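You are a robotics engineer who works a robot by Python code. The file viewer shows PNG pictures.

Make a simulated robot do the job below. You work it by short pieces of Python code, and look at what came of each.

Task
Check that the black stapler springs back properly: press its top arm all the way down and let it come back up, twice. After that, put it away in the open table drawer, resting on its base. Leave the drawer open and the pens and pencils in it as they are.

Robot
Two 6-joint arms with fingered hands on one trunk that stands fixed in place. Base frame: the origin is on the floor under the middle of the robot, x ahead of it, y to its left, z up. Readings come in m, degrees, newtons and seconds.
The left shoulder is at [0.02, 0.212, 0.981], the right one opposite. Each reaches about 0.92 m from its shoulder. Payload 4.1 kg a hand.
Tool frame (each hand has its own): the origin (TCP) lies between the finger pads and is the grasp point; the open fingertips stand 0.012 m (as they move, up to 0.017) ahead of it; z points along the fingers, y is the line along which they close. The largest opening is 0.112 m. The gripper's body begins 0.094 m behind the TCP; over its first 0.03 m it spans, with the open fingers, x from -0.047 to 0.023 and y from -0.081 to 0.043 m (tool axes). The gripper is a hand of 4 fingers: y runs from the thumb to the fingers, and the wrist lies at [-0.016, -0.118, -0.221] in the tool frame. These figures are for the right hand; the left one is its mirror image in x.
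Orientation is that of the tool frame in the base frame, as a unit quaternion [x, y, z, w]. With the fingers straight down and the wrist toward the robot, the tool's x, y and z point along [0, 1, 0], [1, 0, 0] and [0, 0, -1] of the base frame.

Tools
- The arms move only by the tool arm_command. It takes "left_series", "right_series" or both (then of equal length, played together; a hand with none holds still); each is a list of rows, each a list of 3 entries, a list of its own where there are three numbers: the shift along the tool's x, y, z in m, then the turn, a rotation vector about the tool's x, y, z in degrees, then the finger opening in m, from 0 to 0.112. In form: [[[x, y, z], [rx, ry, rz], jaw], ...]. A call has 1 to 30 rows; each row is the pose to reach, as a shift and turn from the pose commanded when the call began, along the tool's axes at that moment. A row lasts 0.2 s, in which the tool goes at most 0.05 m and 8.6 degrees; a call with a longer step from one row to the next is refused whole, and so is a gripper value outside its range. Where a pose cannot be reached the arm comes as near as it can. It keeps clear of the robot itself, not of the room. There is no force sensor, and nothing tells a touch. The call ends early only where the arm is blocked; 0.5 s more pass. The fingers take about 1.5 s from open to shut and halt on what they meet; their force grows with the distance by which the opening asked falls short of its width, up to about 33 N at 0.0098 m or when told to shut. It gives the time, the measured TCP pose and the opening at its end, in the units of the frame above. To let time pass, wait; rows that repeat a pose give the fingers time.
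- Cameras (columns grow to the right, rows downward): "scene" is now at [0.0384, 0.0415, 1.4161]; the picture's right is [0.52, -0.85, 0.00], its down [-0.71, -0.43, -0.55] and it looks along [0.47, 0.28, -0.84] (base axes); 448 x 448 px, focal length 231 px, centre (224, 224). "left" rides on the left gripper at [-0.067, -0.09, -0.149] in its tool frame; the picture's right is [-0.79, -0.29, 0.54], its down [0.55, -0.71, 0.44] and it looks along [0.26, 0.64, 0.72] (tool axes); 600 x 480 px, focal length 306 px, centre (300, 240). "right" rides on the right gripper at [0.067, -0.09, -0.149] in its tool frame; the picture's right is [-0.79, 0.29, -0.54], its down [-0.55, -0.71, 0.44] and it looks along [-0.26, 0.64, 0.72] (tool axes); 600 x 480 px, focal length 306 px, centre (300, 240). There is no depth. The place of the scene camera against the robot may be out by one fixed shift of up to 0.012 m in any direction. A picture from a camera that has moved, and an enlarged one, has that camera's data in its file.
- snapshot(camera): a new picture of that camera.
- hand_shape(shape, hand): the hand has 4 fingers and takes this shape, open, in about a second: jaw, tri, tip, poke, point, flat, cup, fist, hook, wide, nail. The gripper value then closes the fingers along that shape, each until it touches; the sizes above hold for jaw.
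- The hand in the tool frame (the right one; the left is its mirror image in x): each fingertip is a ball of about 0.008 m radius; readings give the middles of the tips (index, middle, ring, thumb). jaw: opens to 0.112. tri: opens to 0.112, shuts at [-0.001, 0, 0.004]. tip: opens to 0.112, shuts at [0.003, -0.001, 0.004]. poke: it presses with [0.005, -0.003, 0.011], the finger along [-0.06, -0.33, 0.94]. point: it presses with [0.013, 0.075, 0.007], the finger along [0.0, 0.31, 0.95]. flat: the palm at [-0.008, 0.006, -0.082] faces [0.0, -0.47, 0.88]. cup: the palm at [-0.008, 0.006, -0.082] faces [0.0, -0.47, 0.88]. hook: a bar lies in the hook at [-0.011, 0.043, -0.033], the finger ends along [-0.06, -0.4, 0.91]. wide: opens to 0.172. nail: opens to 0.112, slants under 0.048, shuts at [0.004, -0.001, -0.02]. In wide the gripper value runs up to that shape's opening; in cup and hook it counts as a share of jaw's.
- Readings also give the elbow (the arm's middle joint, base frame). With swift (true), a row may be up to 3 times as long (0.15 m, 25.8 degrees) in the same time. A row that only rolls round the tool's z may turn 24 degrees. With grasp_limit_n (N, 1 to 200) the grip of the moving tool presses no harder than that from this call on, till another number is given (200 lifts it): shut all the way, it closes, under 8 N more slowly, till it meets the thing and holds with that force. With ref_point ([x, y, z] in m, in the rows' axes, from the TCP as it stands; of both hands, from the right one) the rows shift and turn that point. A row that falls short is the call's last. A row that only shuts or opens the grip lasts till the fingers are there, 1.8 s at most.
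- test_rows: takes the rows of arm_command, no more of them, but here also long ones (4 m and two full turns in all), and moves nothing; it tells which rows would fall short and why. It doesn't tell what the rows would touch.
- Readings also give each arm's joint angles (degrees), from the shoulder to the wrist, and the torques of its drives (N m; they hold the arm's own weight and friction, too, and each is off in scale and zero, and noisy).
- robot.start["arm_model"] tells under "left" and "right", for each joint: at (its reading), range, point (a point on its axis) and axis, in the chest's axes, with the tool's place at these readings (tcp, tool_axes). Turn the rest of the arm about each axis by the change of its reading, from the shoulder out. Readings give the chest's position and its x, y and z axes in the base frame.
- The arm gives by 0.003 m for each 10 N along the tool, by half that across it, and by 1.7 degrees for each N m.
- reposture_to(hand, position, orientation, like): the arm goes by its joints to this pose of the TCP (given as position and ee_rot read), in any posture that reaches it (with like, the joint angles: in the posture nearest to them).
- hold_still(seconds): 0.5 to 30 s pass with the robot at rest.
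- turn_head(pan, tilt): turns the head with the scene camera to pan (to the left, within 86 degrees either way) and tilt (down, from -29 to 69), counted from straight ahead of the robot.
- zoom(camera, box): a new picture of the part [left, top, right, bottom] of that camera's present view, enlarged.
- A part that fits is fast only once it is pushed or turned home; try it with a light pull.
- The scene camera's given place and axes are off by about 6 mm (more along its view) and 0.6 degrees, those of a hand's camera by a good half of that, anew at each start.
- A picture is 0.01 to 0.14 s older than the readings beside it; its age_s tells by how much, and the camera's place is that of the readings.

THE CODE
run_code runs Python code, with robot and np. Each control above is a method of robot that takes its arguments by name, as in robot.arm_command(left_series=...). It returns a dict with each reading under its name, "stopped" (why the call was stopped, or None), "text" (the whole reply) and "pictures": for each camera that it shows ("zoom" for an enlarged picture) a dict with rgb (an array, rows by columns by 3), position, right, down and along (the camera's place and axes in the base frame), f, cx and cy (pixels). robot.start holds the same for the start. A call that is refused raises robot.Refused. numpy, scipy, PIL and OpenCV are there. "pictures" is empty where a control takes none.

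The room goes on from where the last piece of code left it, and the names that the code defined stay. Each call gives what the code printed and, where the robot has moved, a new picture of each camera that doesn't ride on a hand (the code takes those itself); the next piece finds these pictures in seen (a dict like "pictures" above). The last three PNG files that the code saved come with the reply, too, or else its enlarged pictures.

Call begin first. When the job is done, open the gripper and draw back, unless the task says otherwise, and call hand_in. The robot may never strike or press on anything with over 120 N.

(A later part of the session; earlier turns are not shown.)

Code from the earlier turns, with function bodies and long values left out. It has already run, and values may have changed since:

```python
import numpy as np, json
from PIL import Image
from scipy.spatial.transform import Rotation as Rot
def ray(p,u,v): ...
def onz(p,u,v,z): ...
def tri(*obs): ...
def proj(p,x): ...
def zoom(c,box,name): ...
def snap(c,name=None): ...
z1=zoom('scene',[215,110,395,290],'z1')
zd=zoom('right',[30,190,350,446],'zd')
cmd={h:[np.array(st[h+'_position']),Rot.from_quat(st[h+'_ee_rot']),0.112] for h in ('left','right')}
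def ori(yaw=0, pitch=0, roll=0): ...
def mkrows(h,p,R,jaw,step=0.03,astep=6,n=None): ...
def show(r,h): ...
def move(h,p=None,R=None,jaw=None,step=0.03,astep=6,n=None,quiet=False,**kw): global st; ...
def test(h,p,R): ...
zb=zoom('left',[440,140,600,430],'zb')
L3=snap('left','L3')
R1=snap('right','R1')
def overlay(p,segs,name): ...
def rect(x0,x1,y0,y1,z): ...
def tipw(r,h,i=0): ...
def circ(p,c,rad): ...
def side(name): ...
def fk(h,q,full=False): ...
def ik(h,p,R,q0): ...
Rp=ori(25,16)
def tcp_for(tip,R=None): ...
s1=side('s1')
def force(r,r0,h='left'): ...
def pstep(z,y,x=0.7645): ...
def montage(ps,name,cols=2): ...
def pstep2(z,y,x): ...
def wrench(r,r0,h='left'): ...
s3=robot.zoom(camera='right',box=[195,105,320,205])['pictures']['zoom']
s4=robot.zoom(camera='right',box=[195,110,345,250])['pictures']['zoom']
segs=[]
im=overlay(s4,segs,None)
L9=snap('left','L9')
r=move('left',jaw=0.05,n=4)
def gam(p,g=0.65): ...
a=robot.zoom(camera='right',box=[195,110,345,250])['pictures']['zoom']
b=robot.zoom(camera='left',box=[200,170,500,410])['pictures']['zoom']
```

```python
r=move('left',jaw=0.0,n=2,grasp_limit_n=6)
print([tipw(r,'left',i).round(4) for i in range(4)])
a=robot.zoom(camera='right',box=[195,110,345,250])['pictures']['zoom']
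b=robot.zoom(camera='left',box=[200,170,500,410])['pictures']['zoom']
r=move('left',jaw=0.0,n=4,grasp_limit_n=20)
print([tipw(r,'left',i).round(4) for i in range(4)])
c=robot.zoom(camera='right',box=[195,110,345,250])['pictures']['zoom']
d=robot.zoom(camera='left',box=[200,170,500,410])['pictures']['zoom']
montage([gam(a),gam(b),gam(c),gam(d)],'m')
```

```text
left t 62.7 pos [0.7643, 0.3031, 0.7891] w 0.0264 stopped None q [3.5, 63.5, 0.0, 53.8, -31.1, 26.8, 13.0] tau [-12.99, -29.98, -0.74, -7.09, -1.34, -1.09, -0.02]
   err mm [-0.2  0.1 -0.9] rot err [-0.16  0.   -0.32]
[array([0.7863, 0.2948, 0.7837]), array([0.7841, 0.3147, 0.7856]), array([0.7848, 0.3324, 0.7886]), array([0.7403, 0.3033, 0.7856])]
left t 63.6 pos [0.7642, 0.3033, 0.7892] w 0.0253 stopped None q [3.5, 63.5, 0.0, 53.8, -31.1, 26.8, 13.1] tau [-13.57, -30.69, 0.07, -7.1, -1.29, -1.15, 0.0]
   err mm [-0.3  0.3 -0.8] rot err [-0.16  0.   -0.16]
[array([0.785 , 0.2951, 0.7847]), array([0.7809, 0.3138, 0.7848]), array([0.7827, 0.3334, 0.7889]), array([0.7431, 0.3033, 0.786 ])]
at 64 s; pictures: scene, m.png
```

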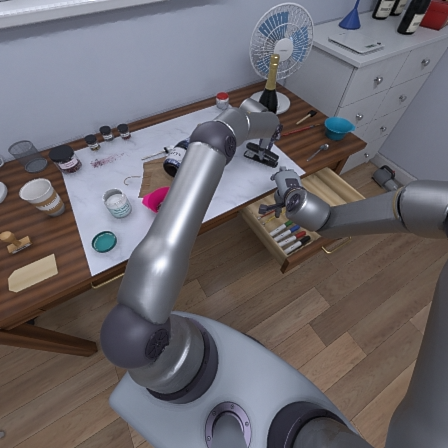

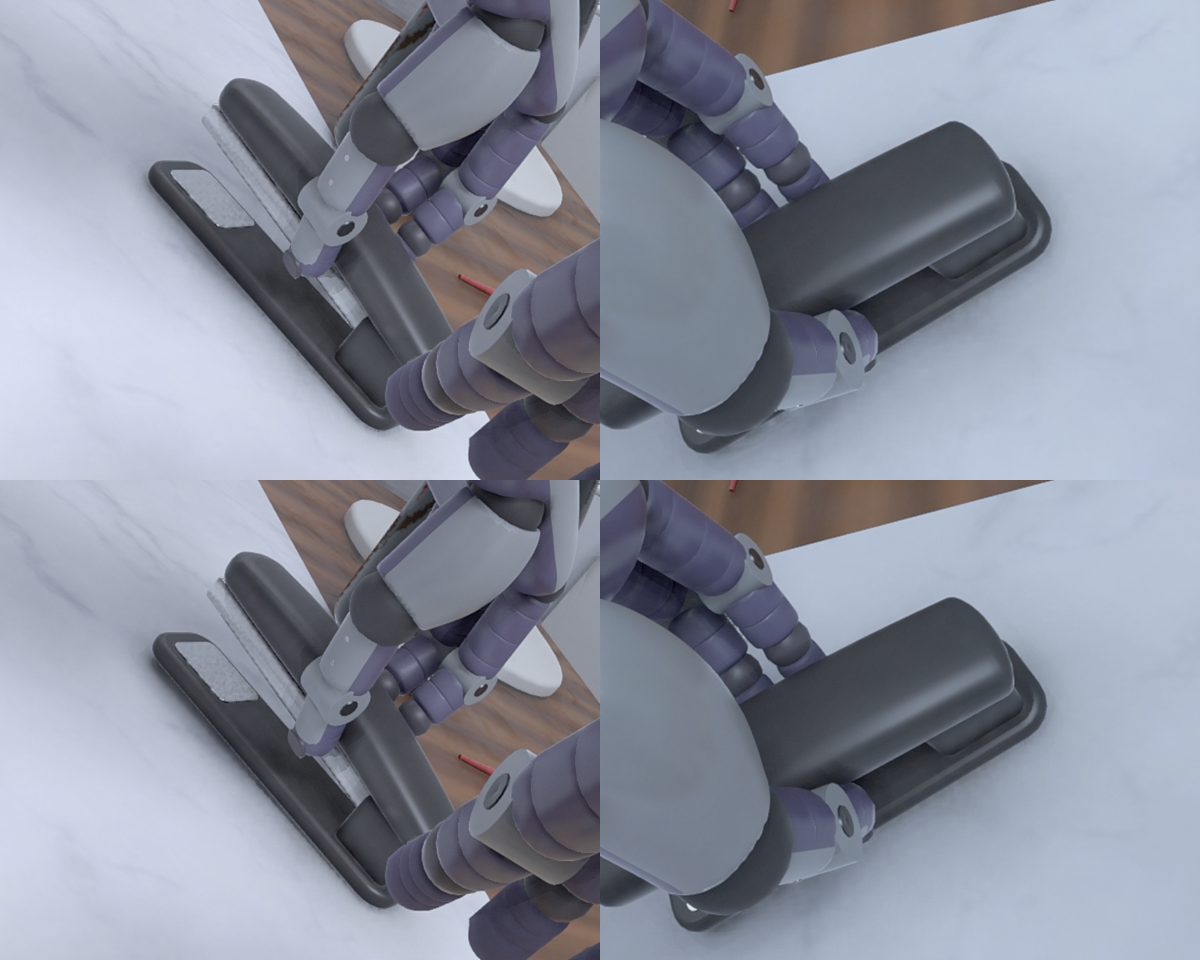

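```python
r=move('left',[0.7645,0.303,0.81],step=0.005)
a=robot.zoom(camera='right',box=[195,100,345,240])['pictures']['zoom']
b=robot.zoom(camera='left',box=[200,170,500,410])['pictures']['zoom']
r=robot.hold_still(seconds=2); show(r,'left'); print(r['left_fingertips'])
c=robot.zoom(camera='right',box=[195,100,345,240])['pictures']['zoom']
dref=robot.zoom(camera='left',box=[200,170,500,410])['pictures']['zoom']
montage([gam(a),gam(b),gam(c),gam(dref)],'m')
```

```text
left t 65.5 pos [0.765, 0.3041, 0.8109] w 0.0248 stopped None q [2.8, 62.2, 0.0, 52.5, -29.5, 29.3, 11.5] tau [-13.08, -30.18, -0.48, -7.3, -1.5, -1.27, 0.07]
   err mm [0.5 1.1 0.9] rot err [-0.16  0.   -0.16]
left t 67.5 pos [0.7649, 0.3042, 0.8108] w 0.0248 stopped None q [2.8, 62.2, 0.0, 52.5, -29.5, 29.3, 11.5] tau [-13.39, -30.68, -0.38, -7.34, -1.39, -1.2, 0.08]
   err mm [0.4 1.2 0.8] rot err [-0.16  0.   -0.16]
[[-0.0081, 0.0208, 0.0045], [0.0106, 0.0167, 0.0044], [0.0297, 0.0166, 0.0003], [0.0002, -0.0213, 0.0036]]
at 68 s; pictures: scene, m.png
```

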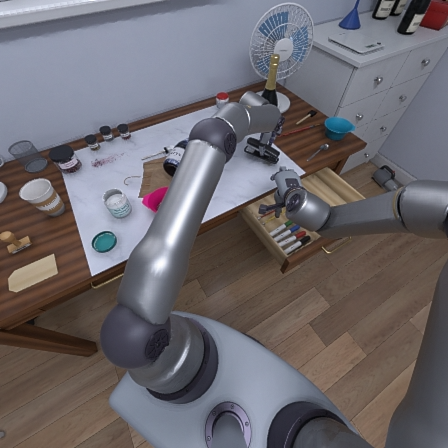

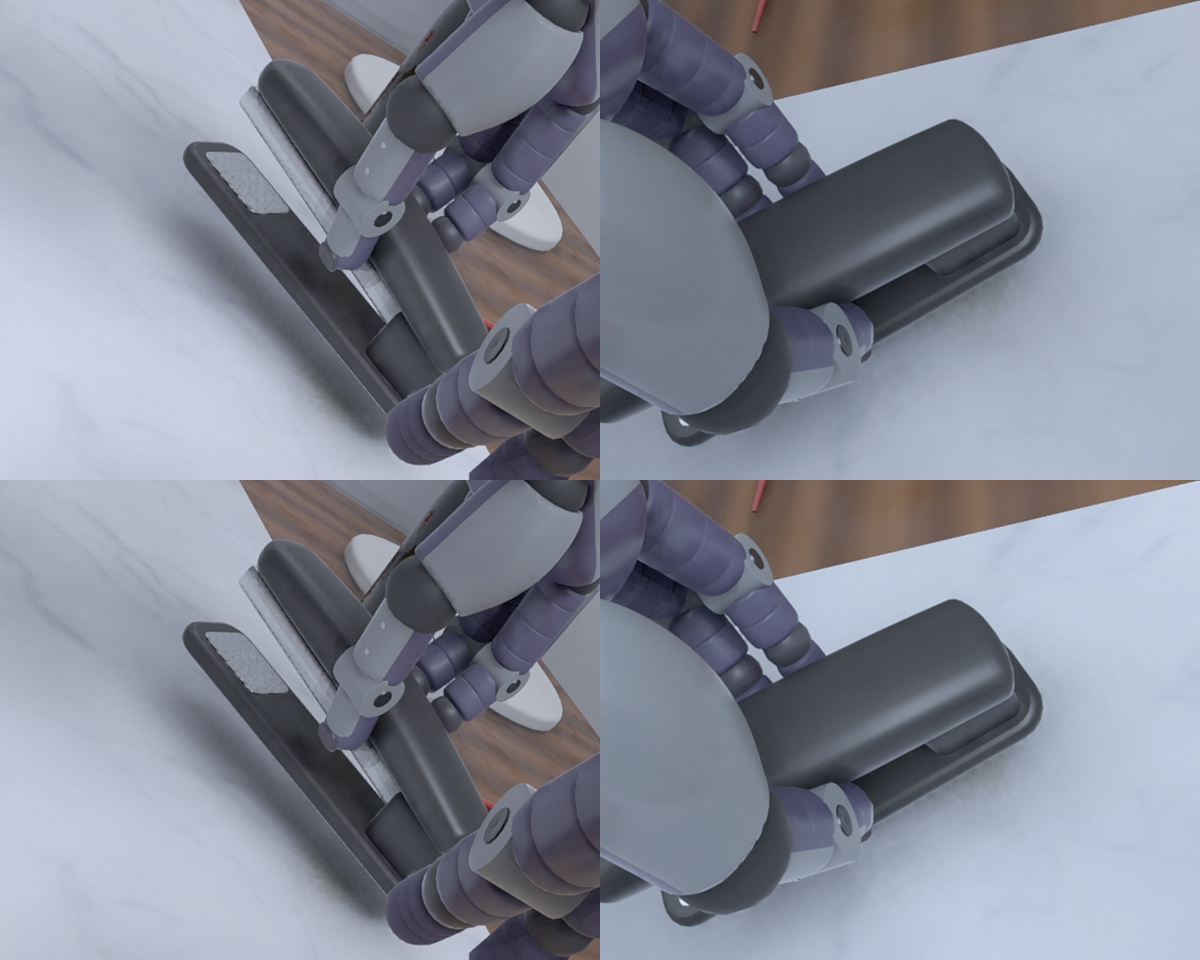

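```python
test('right',[0.52,0.03,0.95],ori(20,0))
move('right',[0.52,0.03,0.95],ori(20,0),step=0.025,astep=4)
test('right',[0.56,-0.27,0.95],ori(45,0))
move('right',[0.56,-0.27,0.95],ori(45,0),step=0.03,astep=4)
robot.hold_still(seconds=0.5)
R4=snap('right','R4')
print(R4['position'])
```

```text
[0.52, 0.03, 0.95] every row is in reach
right fingertips at the last pose, as now bent (base frame): [[0.574, 0.062, 0.945], [0.583, 0.041, 0.945], [0.591, 0.02, 0.949], [0.459, 0.008, 0.948]]
right t 69.7 pos [0.5187, 0.0302, 0.9535] w 0.1118 stopped None q [-33.2, 31.5, 0.0, 115.2, -75.9, 22.6, 76.5] tau [-3.82, -15.65, 0.41, -4.4, -0.72, -0.26, 0.08]
   err mm [-1.3  0.2  3.5] rot err [ 0.38  0.15 -0.05]
[0.56, -0.27, 0.95] every row is in reach
right fingertips at the last pose, as now bent (base frame): [[0.595, -0.217, 0.945], [0.612, -0.233, 0.945], [0.628, -0.249, 0.949], [0.514, -0.316, 0.947]]
right t 72.4 pos [0.557, -0.2698, 0.9477] w 0.1118 stopped None q [2.4, 26.7, 0.0, 85.7, 12.6, 43.2, -59.3] tau [-3.84, -17.56, 0.43, -4.43, -0.18, -0.57, 0.1]
   err mm [-3.   0.2 -2.3] rot err [0.51 0.04 0.08]
[ 0.4448 -0.286   1.0979]
at 73 s; pictures: scene, R4.png
```

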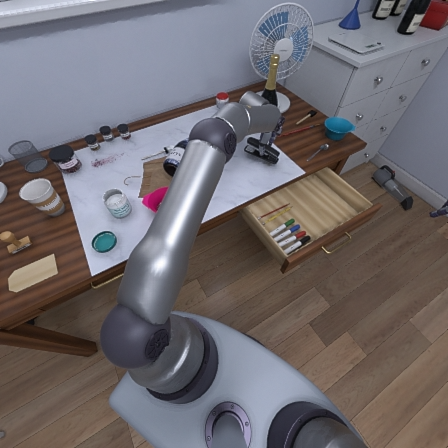

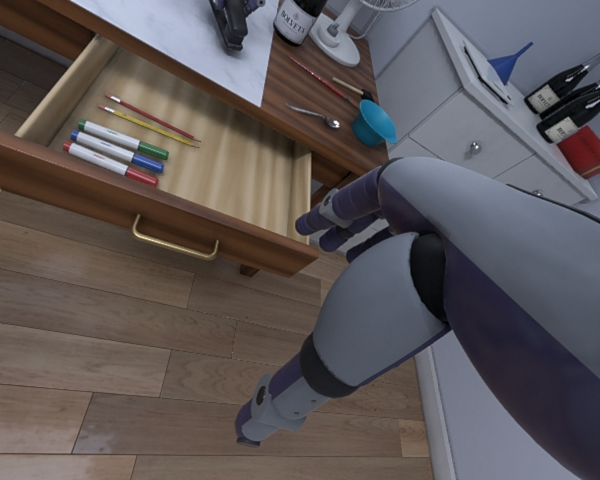

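```python
zd2=zoom('right',[90,60,340,290],'zd2')
print(zd2['rgb'].shape,zd2['f'],zd2['cx'],zd2['cy'])
print('mat corner',tri((R4,260,107),(zd,393,46),(zb,423,66),(L3,499,180),(L9,554,207)))
print('red tip',tri((R4,201,141),(zd,294,128),(zb,494,211),(L3,550,285),(R1,277,357)))
print('yellow tip',tri((R4,199,147),(zd,298,143),(zb,522,209),(L3,570,284)))
print('handle l',tri((R4,139,215),(zd,298,380)),'handle r',tri((R4,217,241),(zd,427,332)))
```

```text
(480, 600, 3) 638.7 477.4 375.7
mat corner (array([0.7864, 0.1245, 0.7535]), [0.0036, 0.0025, 0.0011, 0.003, 0.0021])
red tip (array([0.7093, 0.1318, 0.6372]), [0.0029, 0.0013, 0.0028, 0.0039, 0.0034])
yellow tip (array([0.7011, 0.1158, 0.6384]), [0.0037, 0.0019, 0.0017, 0.0028])
handle l (array([ 0.5544, -0.046 ,  0.6672]), [0.0007, 0.0007]) handle r (array([ 0.6593, -0.1023,  0.6685]), [0.0017, 0.0017])
at 73 s; pictures: zd2.png
```

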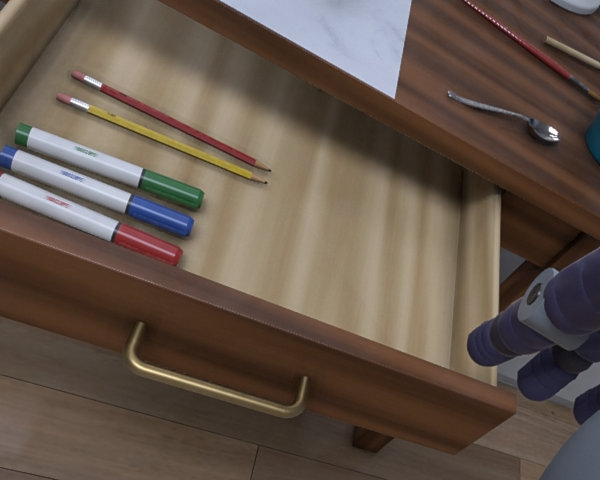

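```python
O=np.array([0.7864,0.1245,0]); ang=np.radians(-28)
U=np.array([np.cos(ang),np.sin(ang),0]); W=np.array([-np.sin(ang),np.cos(ang),0])
def uw(p): p=np.array(p); return np.round([(p-O)@U,(p-O)@W,p[2]],3)
def xy(u,w,z): return O+U*u+W*w+[0,0,z]
print('table edge',uw(onz(zd2,396,101,0.752)),uw(onz(zd2,600,211,0.752)),uw(onz(zd2,215,0,0.752)))
for z_ in (0.70,0.71,0.72):
    print(z_,'front inner top',uw(onz(zd2,0,199,z_)),uw(onz(zd2,512,392,z_)),'|zd',uw(onz(zd,55,434,z_)),uw(onz(zd,510,277,z_)))
    print(z_,'right wall top',uw(onz(zd2,496,200,z_)),uw(onz(zd2,492,330,z_)),'|zd',uw(onz(zd,487,57,z_)),uw(onz(zd,545,220,z_)))
print('right wall foot',uw(onz(zd2,462,180,0.634)),uw(onz(zd2,450,360,0.634)),uw(onz(zd,447,60,0.634)),uw(onz(zd,511,265,0.634)))
print('front foot', uw(onz(zd,511,266,0.634)))
print('pencil tips',uw([0.7093,0.1318,0.637]),uw([0.7011,0.1158,0.638]))
print('markers',[uw(onz(zd,u,v,0.643)) for u,v in [(264,205),(272,240),(279,278),(285,303)]])
```

```text
table edge [-0.    -0.004  0.752] [0.243 0.003 0.752] [-0.16  -0.005  0.752]
0.7 front inner top [-0.223 -0.226  0.7  ] [ 0.167 -0.227  0.7  ] |zd [-0.278 -0.238  0.7  ] [ 0.084 -0.237  0.7  ]
0.7 right wall top [0.143 0.005 0.7  ] [ 0.143 -0.168  0.7  ] |zd [0.151 0.013 0.7  ] [ 0.152 -0.192  0.7  ]
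0.71 front inner top [-0.22  -0.234  0.71 ] [ 0.16  -0.234  0.71 ] |zd [-0.277 -0.238  0.71 ] [ 0.077 -0.237  0.71 ]
0.71 right wall top [ 0.137 -0.008  0.71 ] [ 0.137 -0.177  0.71 ] |zd [0.142 0.008 0.71 ] [ 0.144 -0.193  0.71 ]
0.72 front inner top [-0.217 -0.241  0.72 ] [ 0.153 -0.241  0.72 ] |zd [-0.277 -0.239  0.72 ] [ 0.07  -0.237  0.72 ]
0.72 right wall top [ 0.13  -0.021  0.72 ] [ 0.131 -0.186  0.72 ] |zd [0.134 0.003 0.72 ] [ 0.135 -0.194  0.72 ]
right wall foot [0.135 0.096 0.634] [ 0.137 -0.167  0.634] [0.141 0.045 0.634] [ 0.137 -0.224  0.634]
front foot [ 0.137 -0.225  0.634]
pencil tips [-0.072 -0.03   0.637] [-0.071 -0.048  0.638]
markers [array([-0.117, -0.105,  0.643]), array([-0.116, -0.138,  0.643]), array([-0.117, -0.173,  0.643]), array([-0.116, -0.196,  0.643])]
at 73 s; pictures: none, as the robot has not moved
```

```python
PL=xy(0.028,-0.122,0); Rpl=ori(-24,0)
for z_ in (0.84,0.78,0.72,0.665): print(z_,ik('left',PL+[0,0,z_],Rpl,[-20,60,0,70,-30,20,10]))
r=move('left',[0.76,0.303,0.845],step=0.008)
test('left',PL+[0,0,0.845],Rpl)
r=move('left',PL+[0,0,0.845],Rpl,step=0.013,astep=2)
print(r['left_fingertips'])
b=robot.zoom(camera='left',box=[200,170,500,410])['pictures']['zoom']
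La=robot.snapshot(camera='left')['pictures']['left']
Ra=robot.snapshot(camera='right')['pictures']['right']
def foot(z): return [PL+[0,0,z]+Rot.from_euler('z',-24,degrees=True).apply([a_,b_,0]) for a_,b_ in [(-.019,-.066),(.019,-.066),(.019,.084),(-.019,.084),(-.019,-.066)]]
montage([gam(dref),gam(b),dict(rgb=overlay(La,[(foot(0.634),(255,0,0))],None)),dict(rgb=overlay(Ra,[(foot(0.634),(255,0,0))],None))],'m')
```

```text
0.84 (array([-19.6,  73.5,   0. ,  37.3, -20.6,  39.9,   1.9]), 0.0)
0.78 (array([-17.7,  76.4,   0. ,  42.6, -23.5,  31.7,   4.5]), 0.0)
0.72 (array([-15.9,  81.6,   0. ,  42.5, -25.7,  26.3,   6. ]), 0.0)
0.665 (array([-14.3,  88.5,   0. ,  37. , -25.4,  24.5,   4.6]), 0.0)
left t 74.4 pos [0.7595, 0.3018, 0.8456] w 0.0247 stopped None q [1.5, 58.9, 0.0, 52.9, -28.3, 32.4, 10.7] tau [-13.32, -29.68, -0.42, -7.41, -1.43, -1.16, 0.04]
   err mm [-0.5 -1.2  0.6] rot err [-0.16  0.   -0.16]
[0.753847   0.00363519 0.845     ] every row is in reach
left fingertips at the last pose, as now bent (base frame): [[0.769, -0.012, 0.841], [0.773, 0.007, 0.841], [0.781, 0.024, 0.845], [0.734, 0.012, 0.842]]
left t 79.5 pos [0.7531, 0.0053, 0.8441] w 0.0247 stopped None q [-19.8, 73.2, 0.0, 36.9, -20.3, 40.7, 1.6] tau [-12.77, -31.74, -0.41, -7.58, -1.25, -1.17, 0.02]
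   err mm [-0.7  1.7 -0.9] rot err [ 0.06 -0.1  -0.08]
[[-0.0081, 0.0208, 0.0045], [0.0106, 0.0167, 0.0044], [0.0297, 0.0166, 0.0003], [-0.0004, -0.0204, 0.0028]]
at 80 s; pictures: scene, m.png
```

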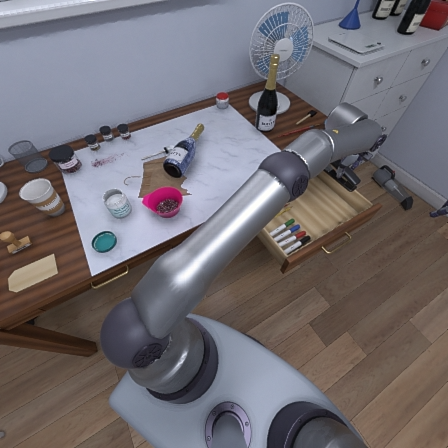

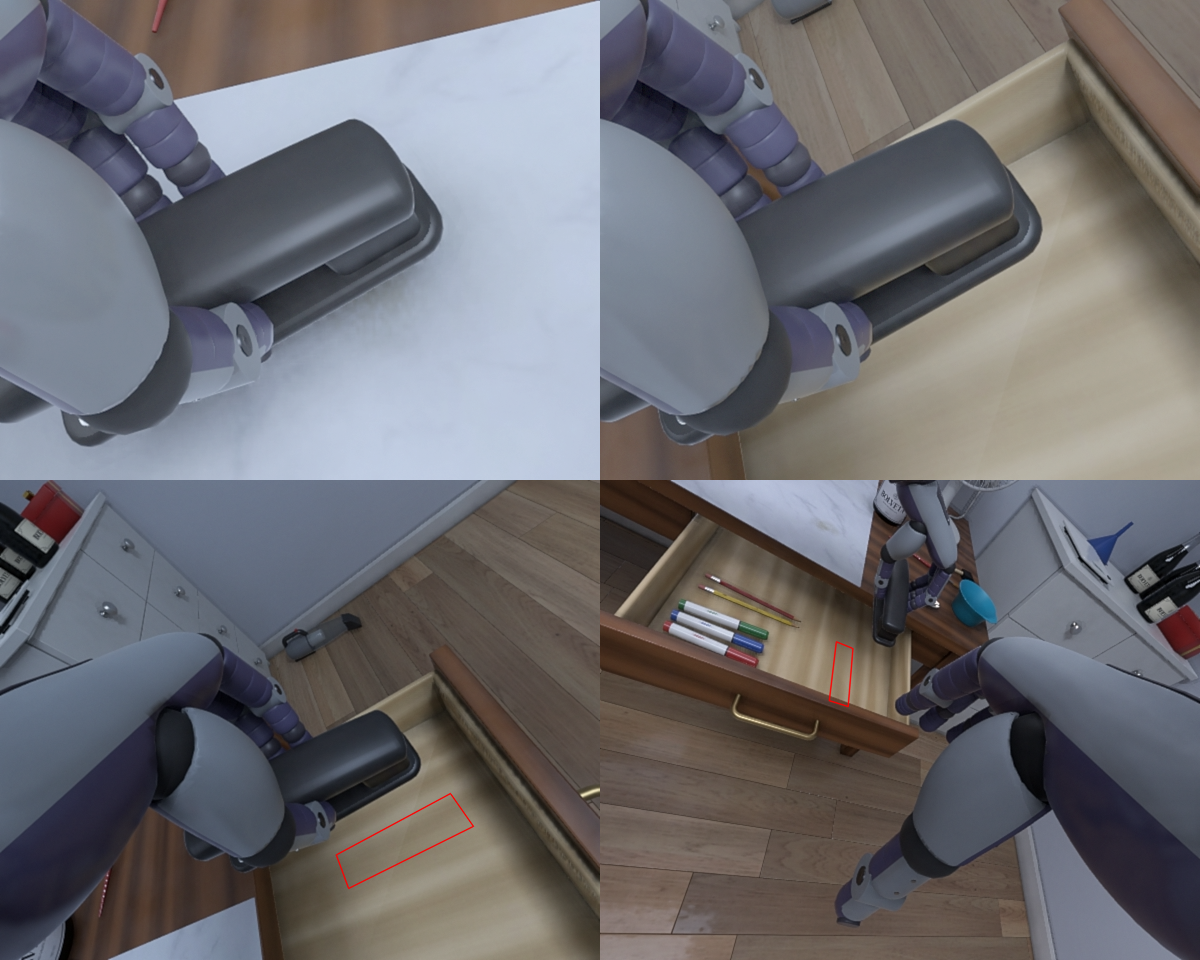

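```python
r=move('left',PL+[0,0,0.75],step=0.01)
a=robot.zoom(camera='right',box=[160,50,360,240])['pictures']['zoom']
r=move('left',PL+[0,0,0.685],step=0.008)
rfree=robot.hold_still(seconds=0.5)
b=robot.zoom(camera='right',box=[160,80,360,240])['pictures']['zoom']
La=robot.snapshot(camera='left')['pictures']['left']
d=robot.zoom(camera='left',box=[200,170,500,410])['pictures']['zoom']
montage([gam(a),gam(b),La,gam(d)],'m')
```

```text
left t 81.9 pos [0.7543, 0.005, 0.7495] w 0.0247 stopped None q [-16.9, 78.4, 0.0, 44.0, -25.0, 28.3, 5.8] tau [-13.46, -31.97, -0.55, -7.31, -1.2, -1.19, 0.04]
   err mm [ 0.5  1.4 -0.5] rot err [ 0.06 -0.1  -0.08]
left t 84.0 pos [0.753, 0.0034, 0.6854] w 0.0249 stopped None q [-14.9, 85.4, 0.0, 40.7, -26.3, 24.3, 6.1] tau [-12.88, -31.41, -0.47, -6.74, -1.33, -1.29, 0.1]
   err mm [-0.8 -0.2  0.4] rot err [ 0.06 -0.1  -0.08]
at 85 s; pictures: scene, m.png
```

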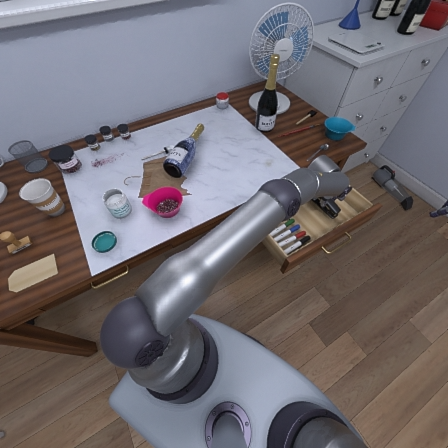

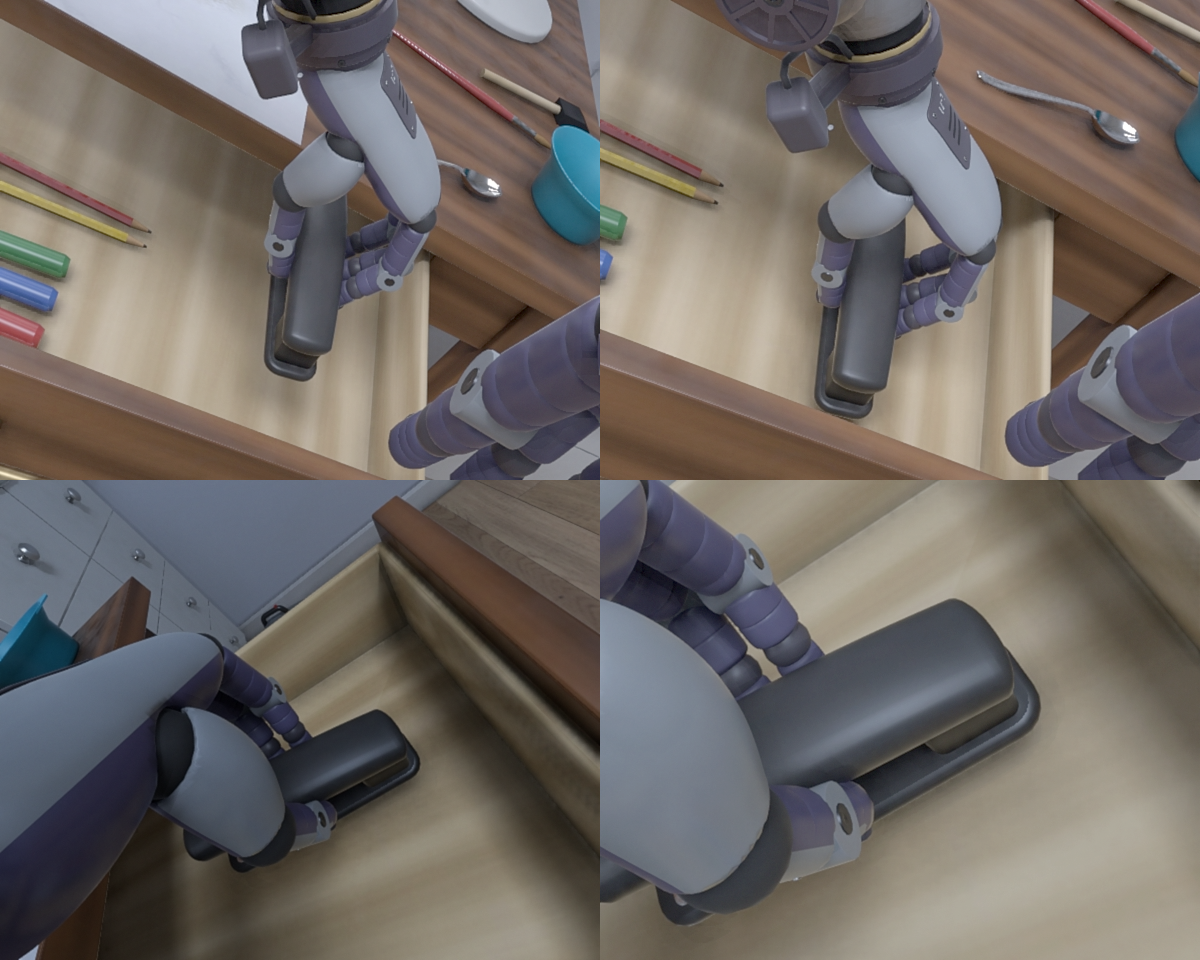

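```python
def dstep(z):
    r=move('left',PL+[0,0,z],step=0.002,quiet=True)
    r=robot.hold_still(seconds=0.5)
    print(z,r['left_position'],r['left_width'],force(r,rfree))
    return gam(robot.zoom(camera='left',box=[200,190,450,400])['pictures']['zoom'])
d0=gam(robot.zoom(camera='left',box=[200,190,450,400])['pictures']['zoom'])
ds=[d0]+[dstep(z) for z in (0.676,0.672,0.669)]
montage(ds,'m')
```

```text
0.676 [0.7529, 0.0033, 0.6756] 0.0248 [-0.3 -0.6 -0.4]
0.672 [0.7518, 0.0041, 0.6709] 0.0248 [-1.2  0.3  1.2]
0.669 [0.7523, 0.0038, 0.6698] 0.025 [-1.2  1.4  2.5]
at 89 s; pictures: scene, m.png
```

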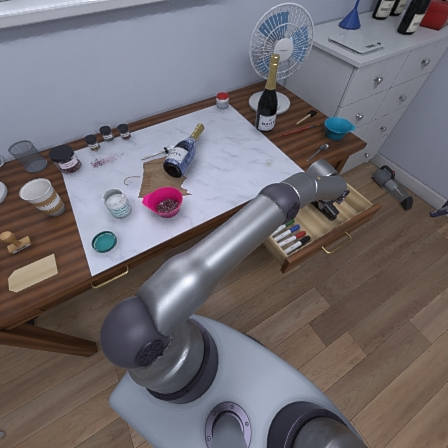

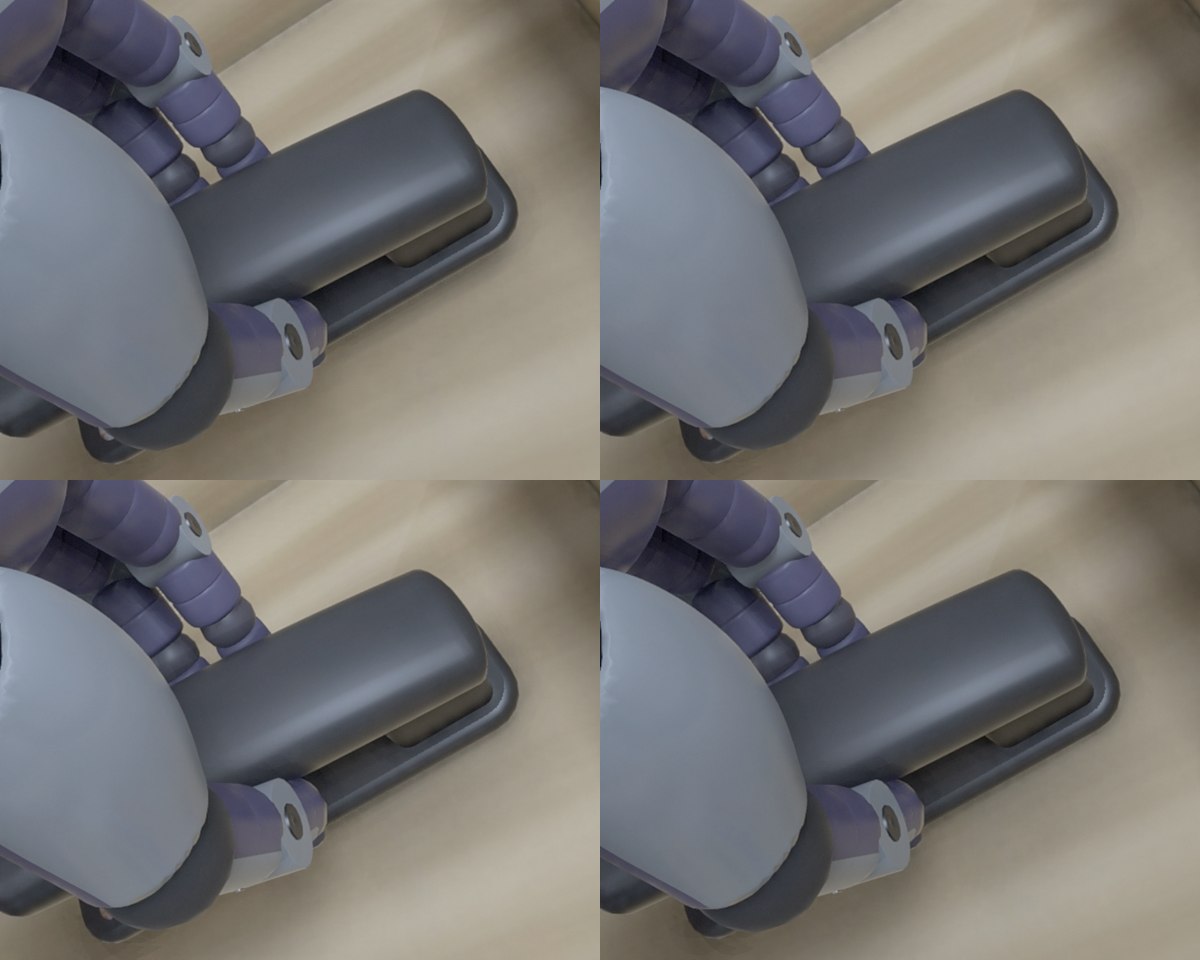

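```python
d1=dstep(0.668)
rows=[[[0,0,0],[0,0,0],j] for j in (0.020,0.024,0.028,0.032,0.036,0.041,0.046,0.052,0.058,0.058)]
r=robot.arm_command(left_series=rows); cmd['left'][2]=0.058; show(r,'left')
r=robot.hold_still(seconds=1.0); print(r['left_fingertips'])
d2=gam(robot.zoom(camera='left',box=[200,190,450,400])['pictures']['zoom'])
b=gam(robot.zoom(camera='right',box=[160,80,360,240])['pictures']['zoom'])
montage([d1,d2,b],'m')
```

```text
0.668 [0.7515, 0.0031, 0.6689] 0.0248 [-1.5  0.4  2.5]
left t 93.9 pos [0.7518, 0.0026, 0.6688] w 0.0565 stopped None q [-14.5, 87.6, 0.0, 38.9, -26.3, 23.8, 5.7] tau [-12.58, -29.99, -0.25, -6.61, -1.08, -0.91, 0.09]
   err mm [-2.  -1.   0.8] rot err [ 0.06 -0.1  -0.08]
[[-0.0089, 0.0358, 0.004], [0.0108, 0.0371, 0.0035], [0.0326, 0.037, 0.0011], [0.0018, -0.0371, 0.0035]]
at 95 s; pictures: scene, m.png
```

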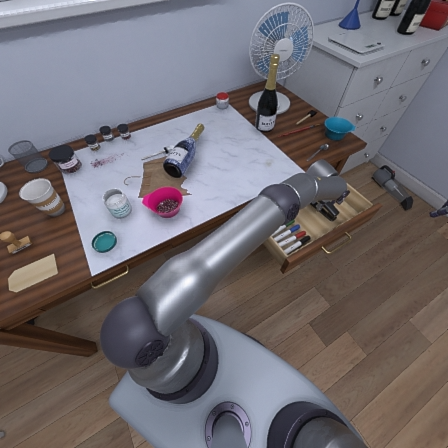

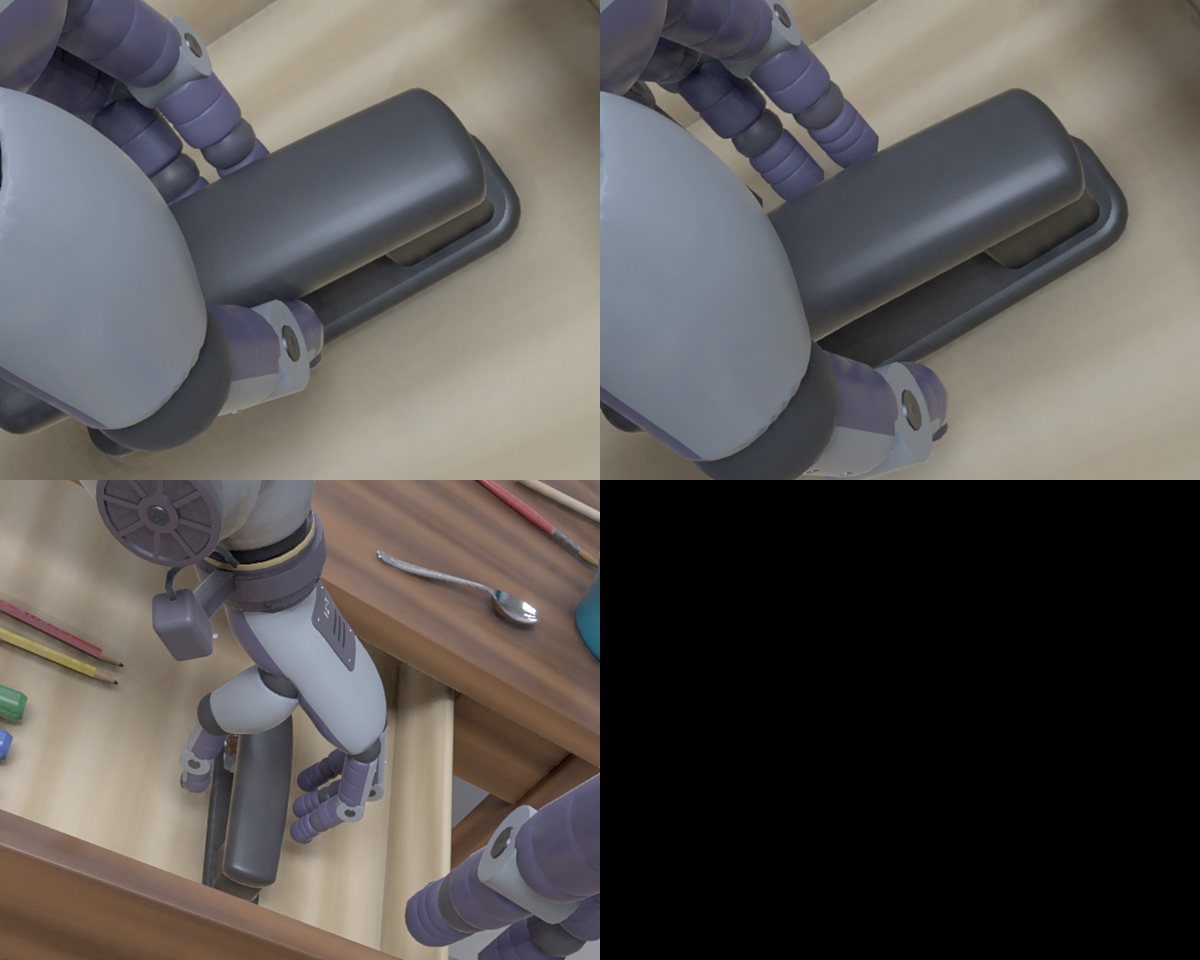

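```python
move('left',PL+[0,0,0.73],step=0.008,quiet=True)
move('left',PL+[0,0,0.86],step=0.02,quiet=True)
move('left',[0.66,0.10,0.93],ori(-10,0),jaw=0.112,step=0.025,grasp_limit_n=200)
Lf=robot.snapshot(camera='left')['pictures']['left']
move('left',[0.50,0.40,1.02],ori(15,0),step=0.03)
robot.hold_still(seconds=2)
zfin=robot.zoom(camera='scene',box=[215,110,395,290])['pictures']['zoom']
montage([z1,zfin],'cmp')
zd3=robot.zoom(camera='right',box=[90,60,340,290])['pictures']['zoom']
montage([zd2,zd3,Lf],'m')
zoom('scene',[285,170,360,245],'zs_end');
```

```text
left t 100.7 pos [0.6598, 0.0997, 0.9283] w 0.1119 stopped None q [-17.6, 41.2, 0.0, 90.8, -55.3, 25.1, 47.3] tau [-10.85, -22.16, -0.44, -6.52, -1.24, -0.58, -0.01]
   err mm [-0.2 -0.3 -1.7] rot err [ 0.16 -0.01 -0.14]
left t 103.4 pos [0.4997, 0.4004, 1.0208] w 0.1119 stopped None q [5.2, 6.7, 0.0, 111.8, -49.1, 28.9, 40.2] tau [-6.17, -12.99, -0.54, -6.06, -1.45, -0.71, -0.01]
   err mm [-0.3  0.4  0.8] rot err [ 0.09 -0.07 -0.05]
at 105 s; pictures: scene, cmp.png, m.png, zs_end.png
```

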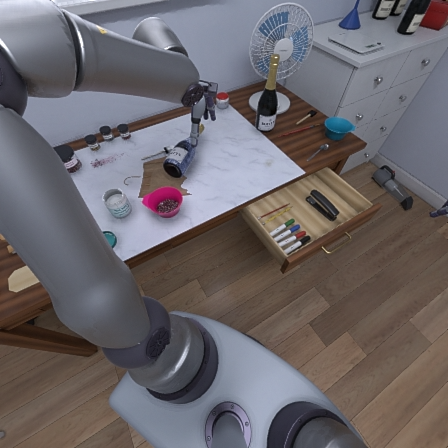

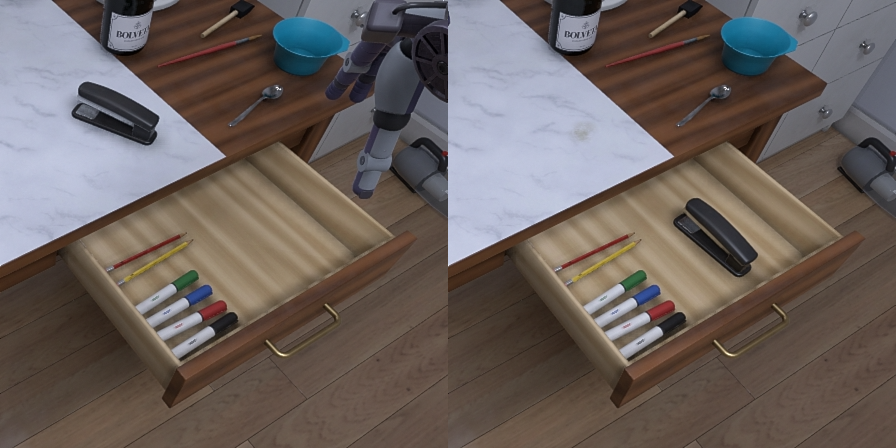

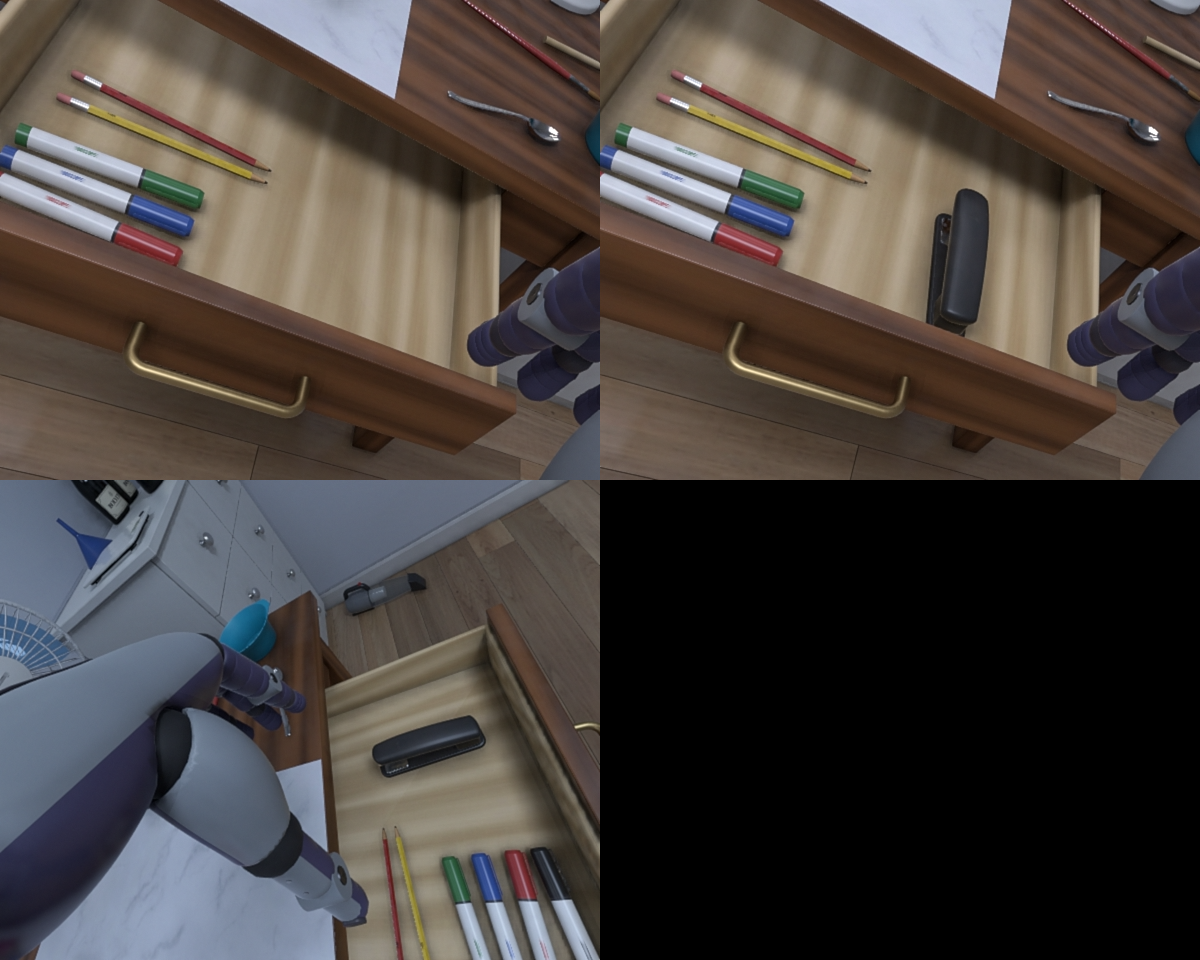

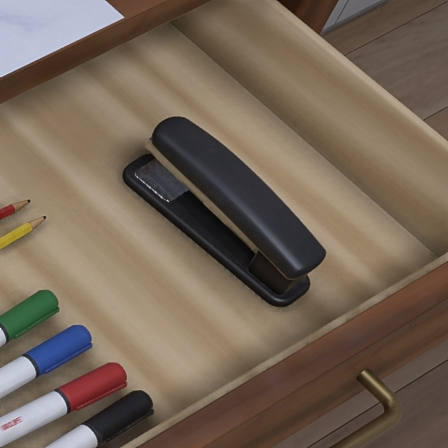

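```python
p=robot.snapshot(camera='left')['pictures']['left']
u,v=proj(p,[0.764,0.28,0.752]); print(u,v)
zoom('left',[int(u-60),int(v-48),int(u+60),int(v+48)],'spot');
```

```text
448.2483927760942 170.5517587803031
at 105 s; pictures: spot.png
```

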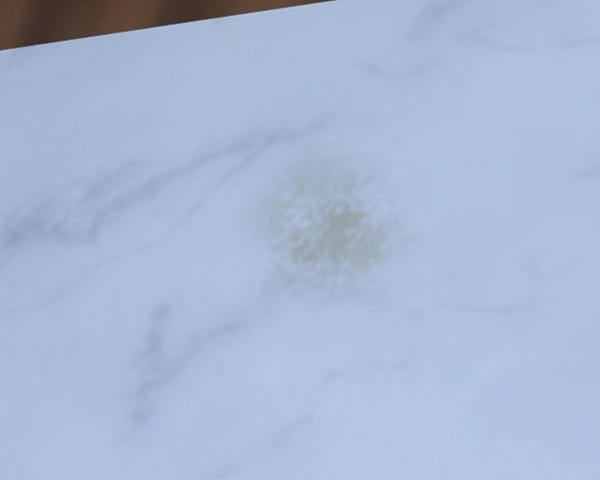

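Request:
hand_in()

```text
Handed in.
```

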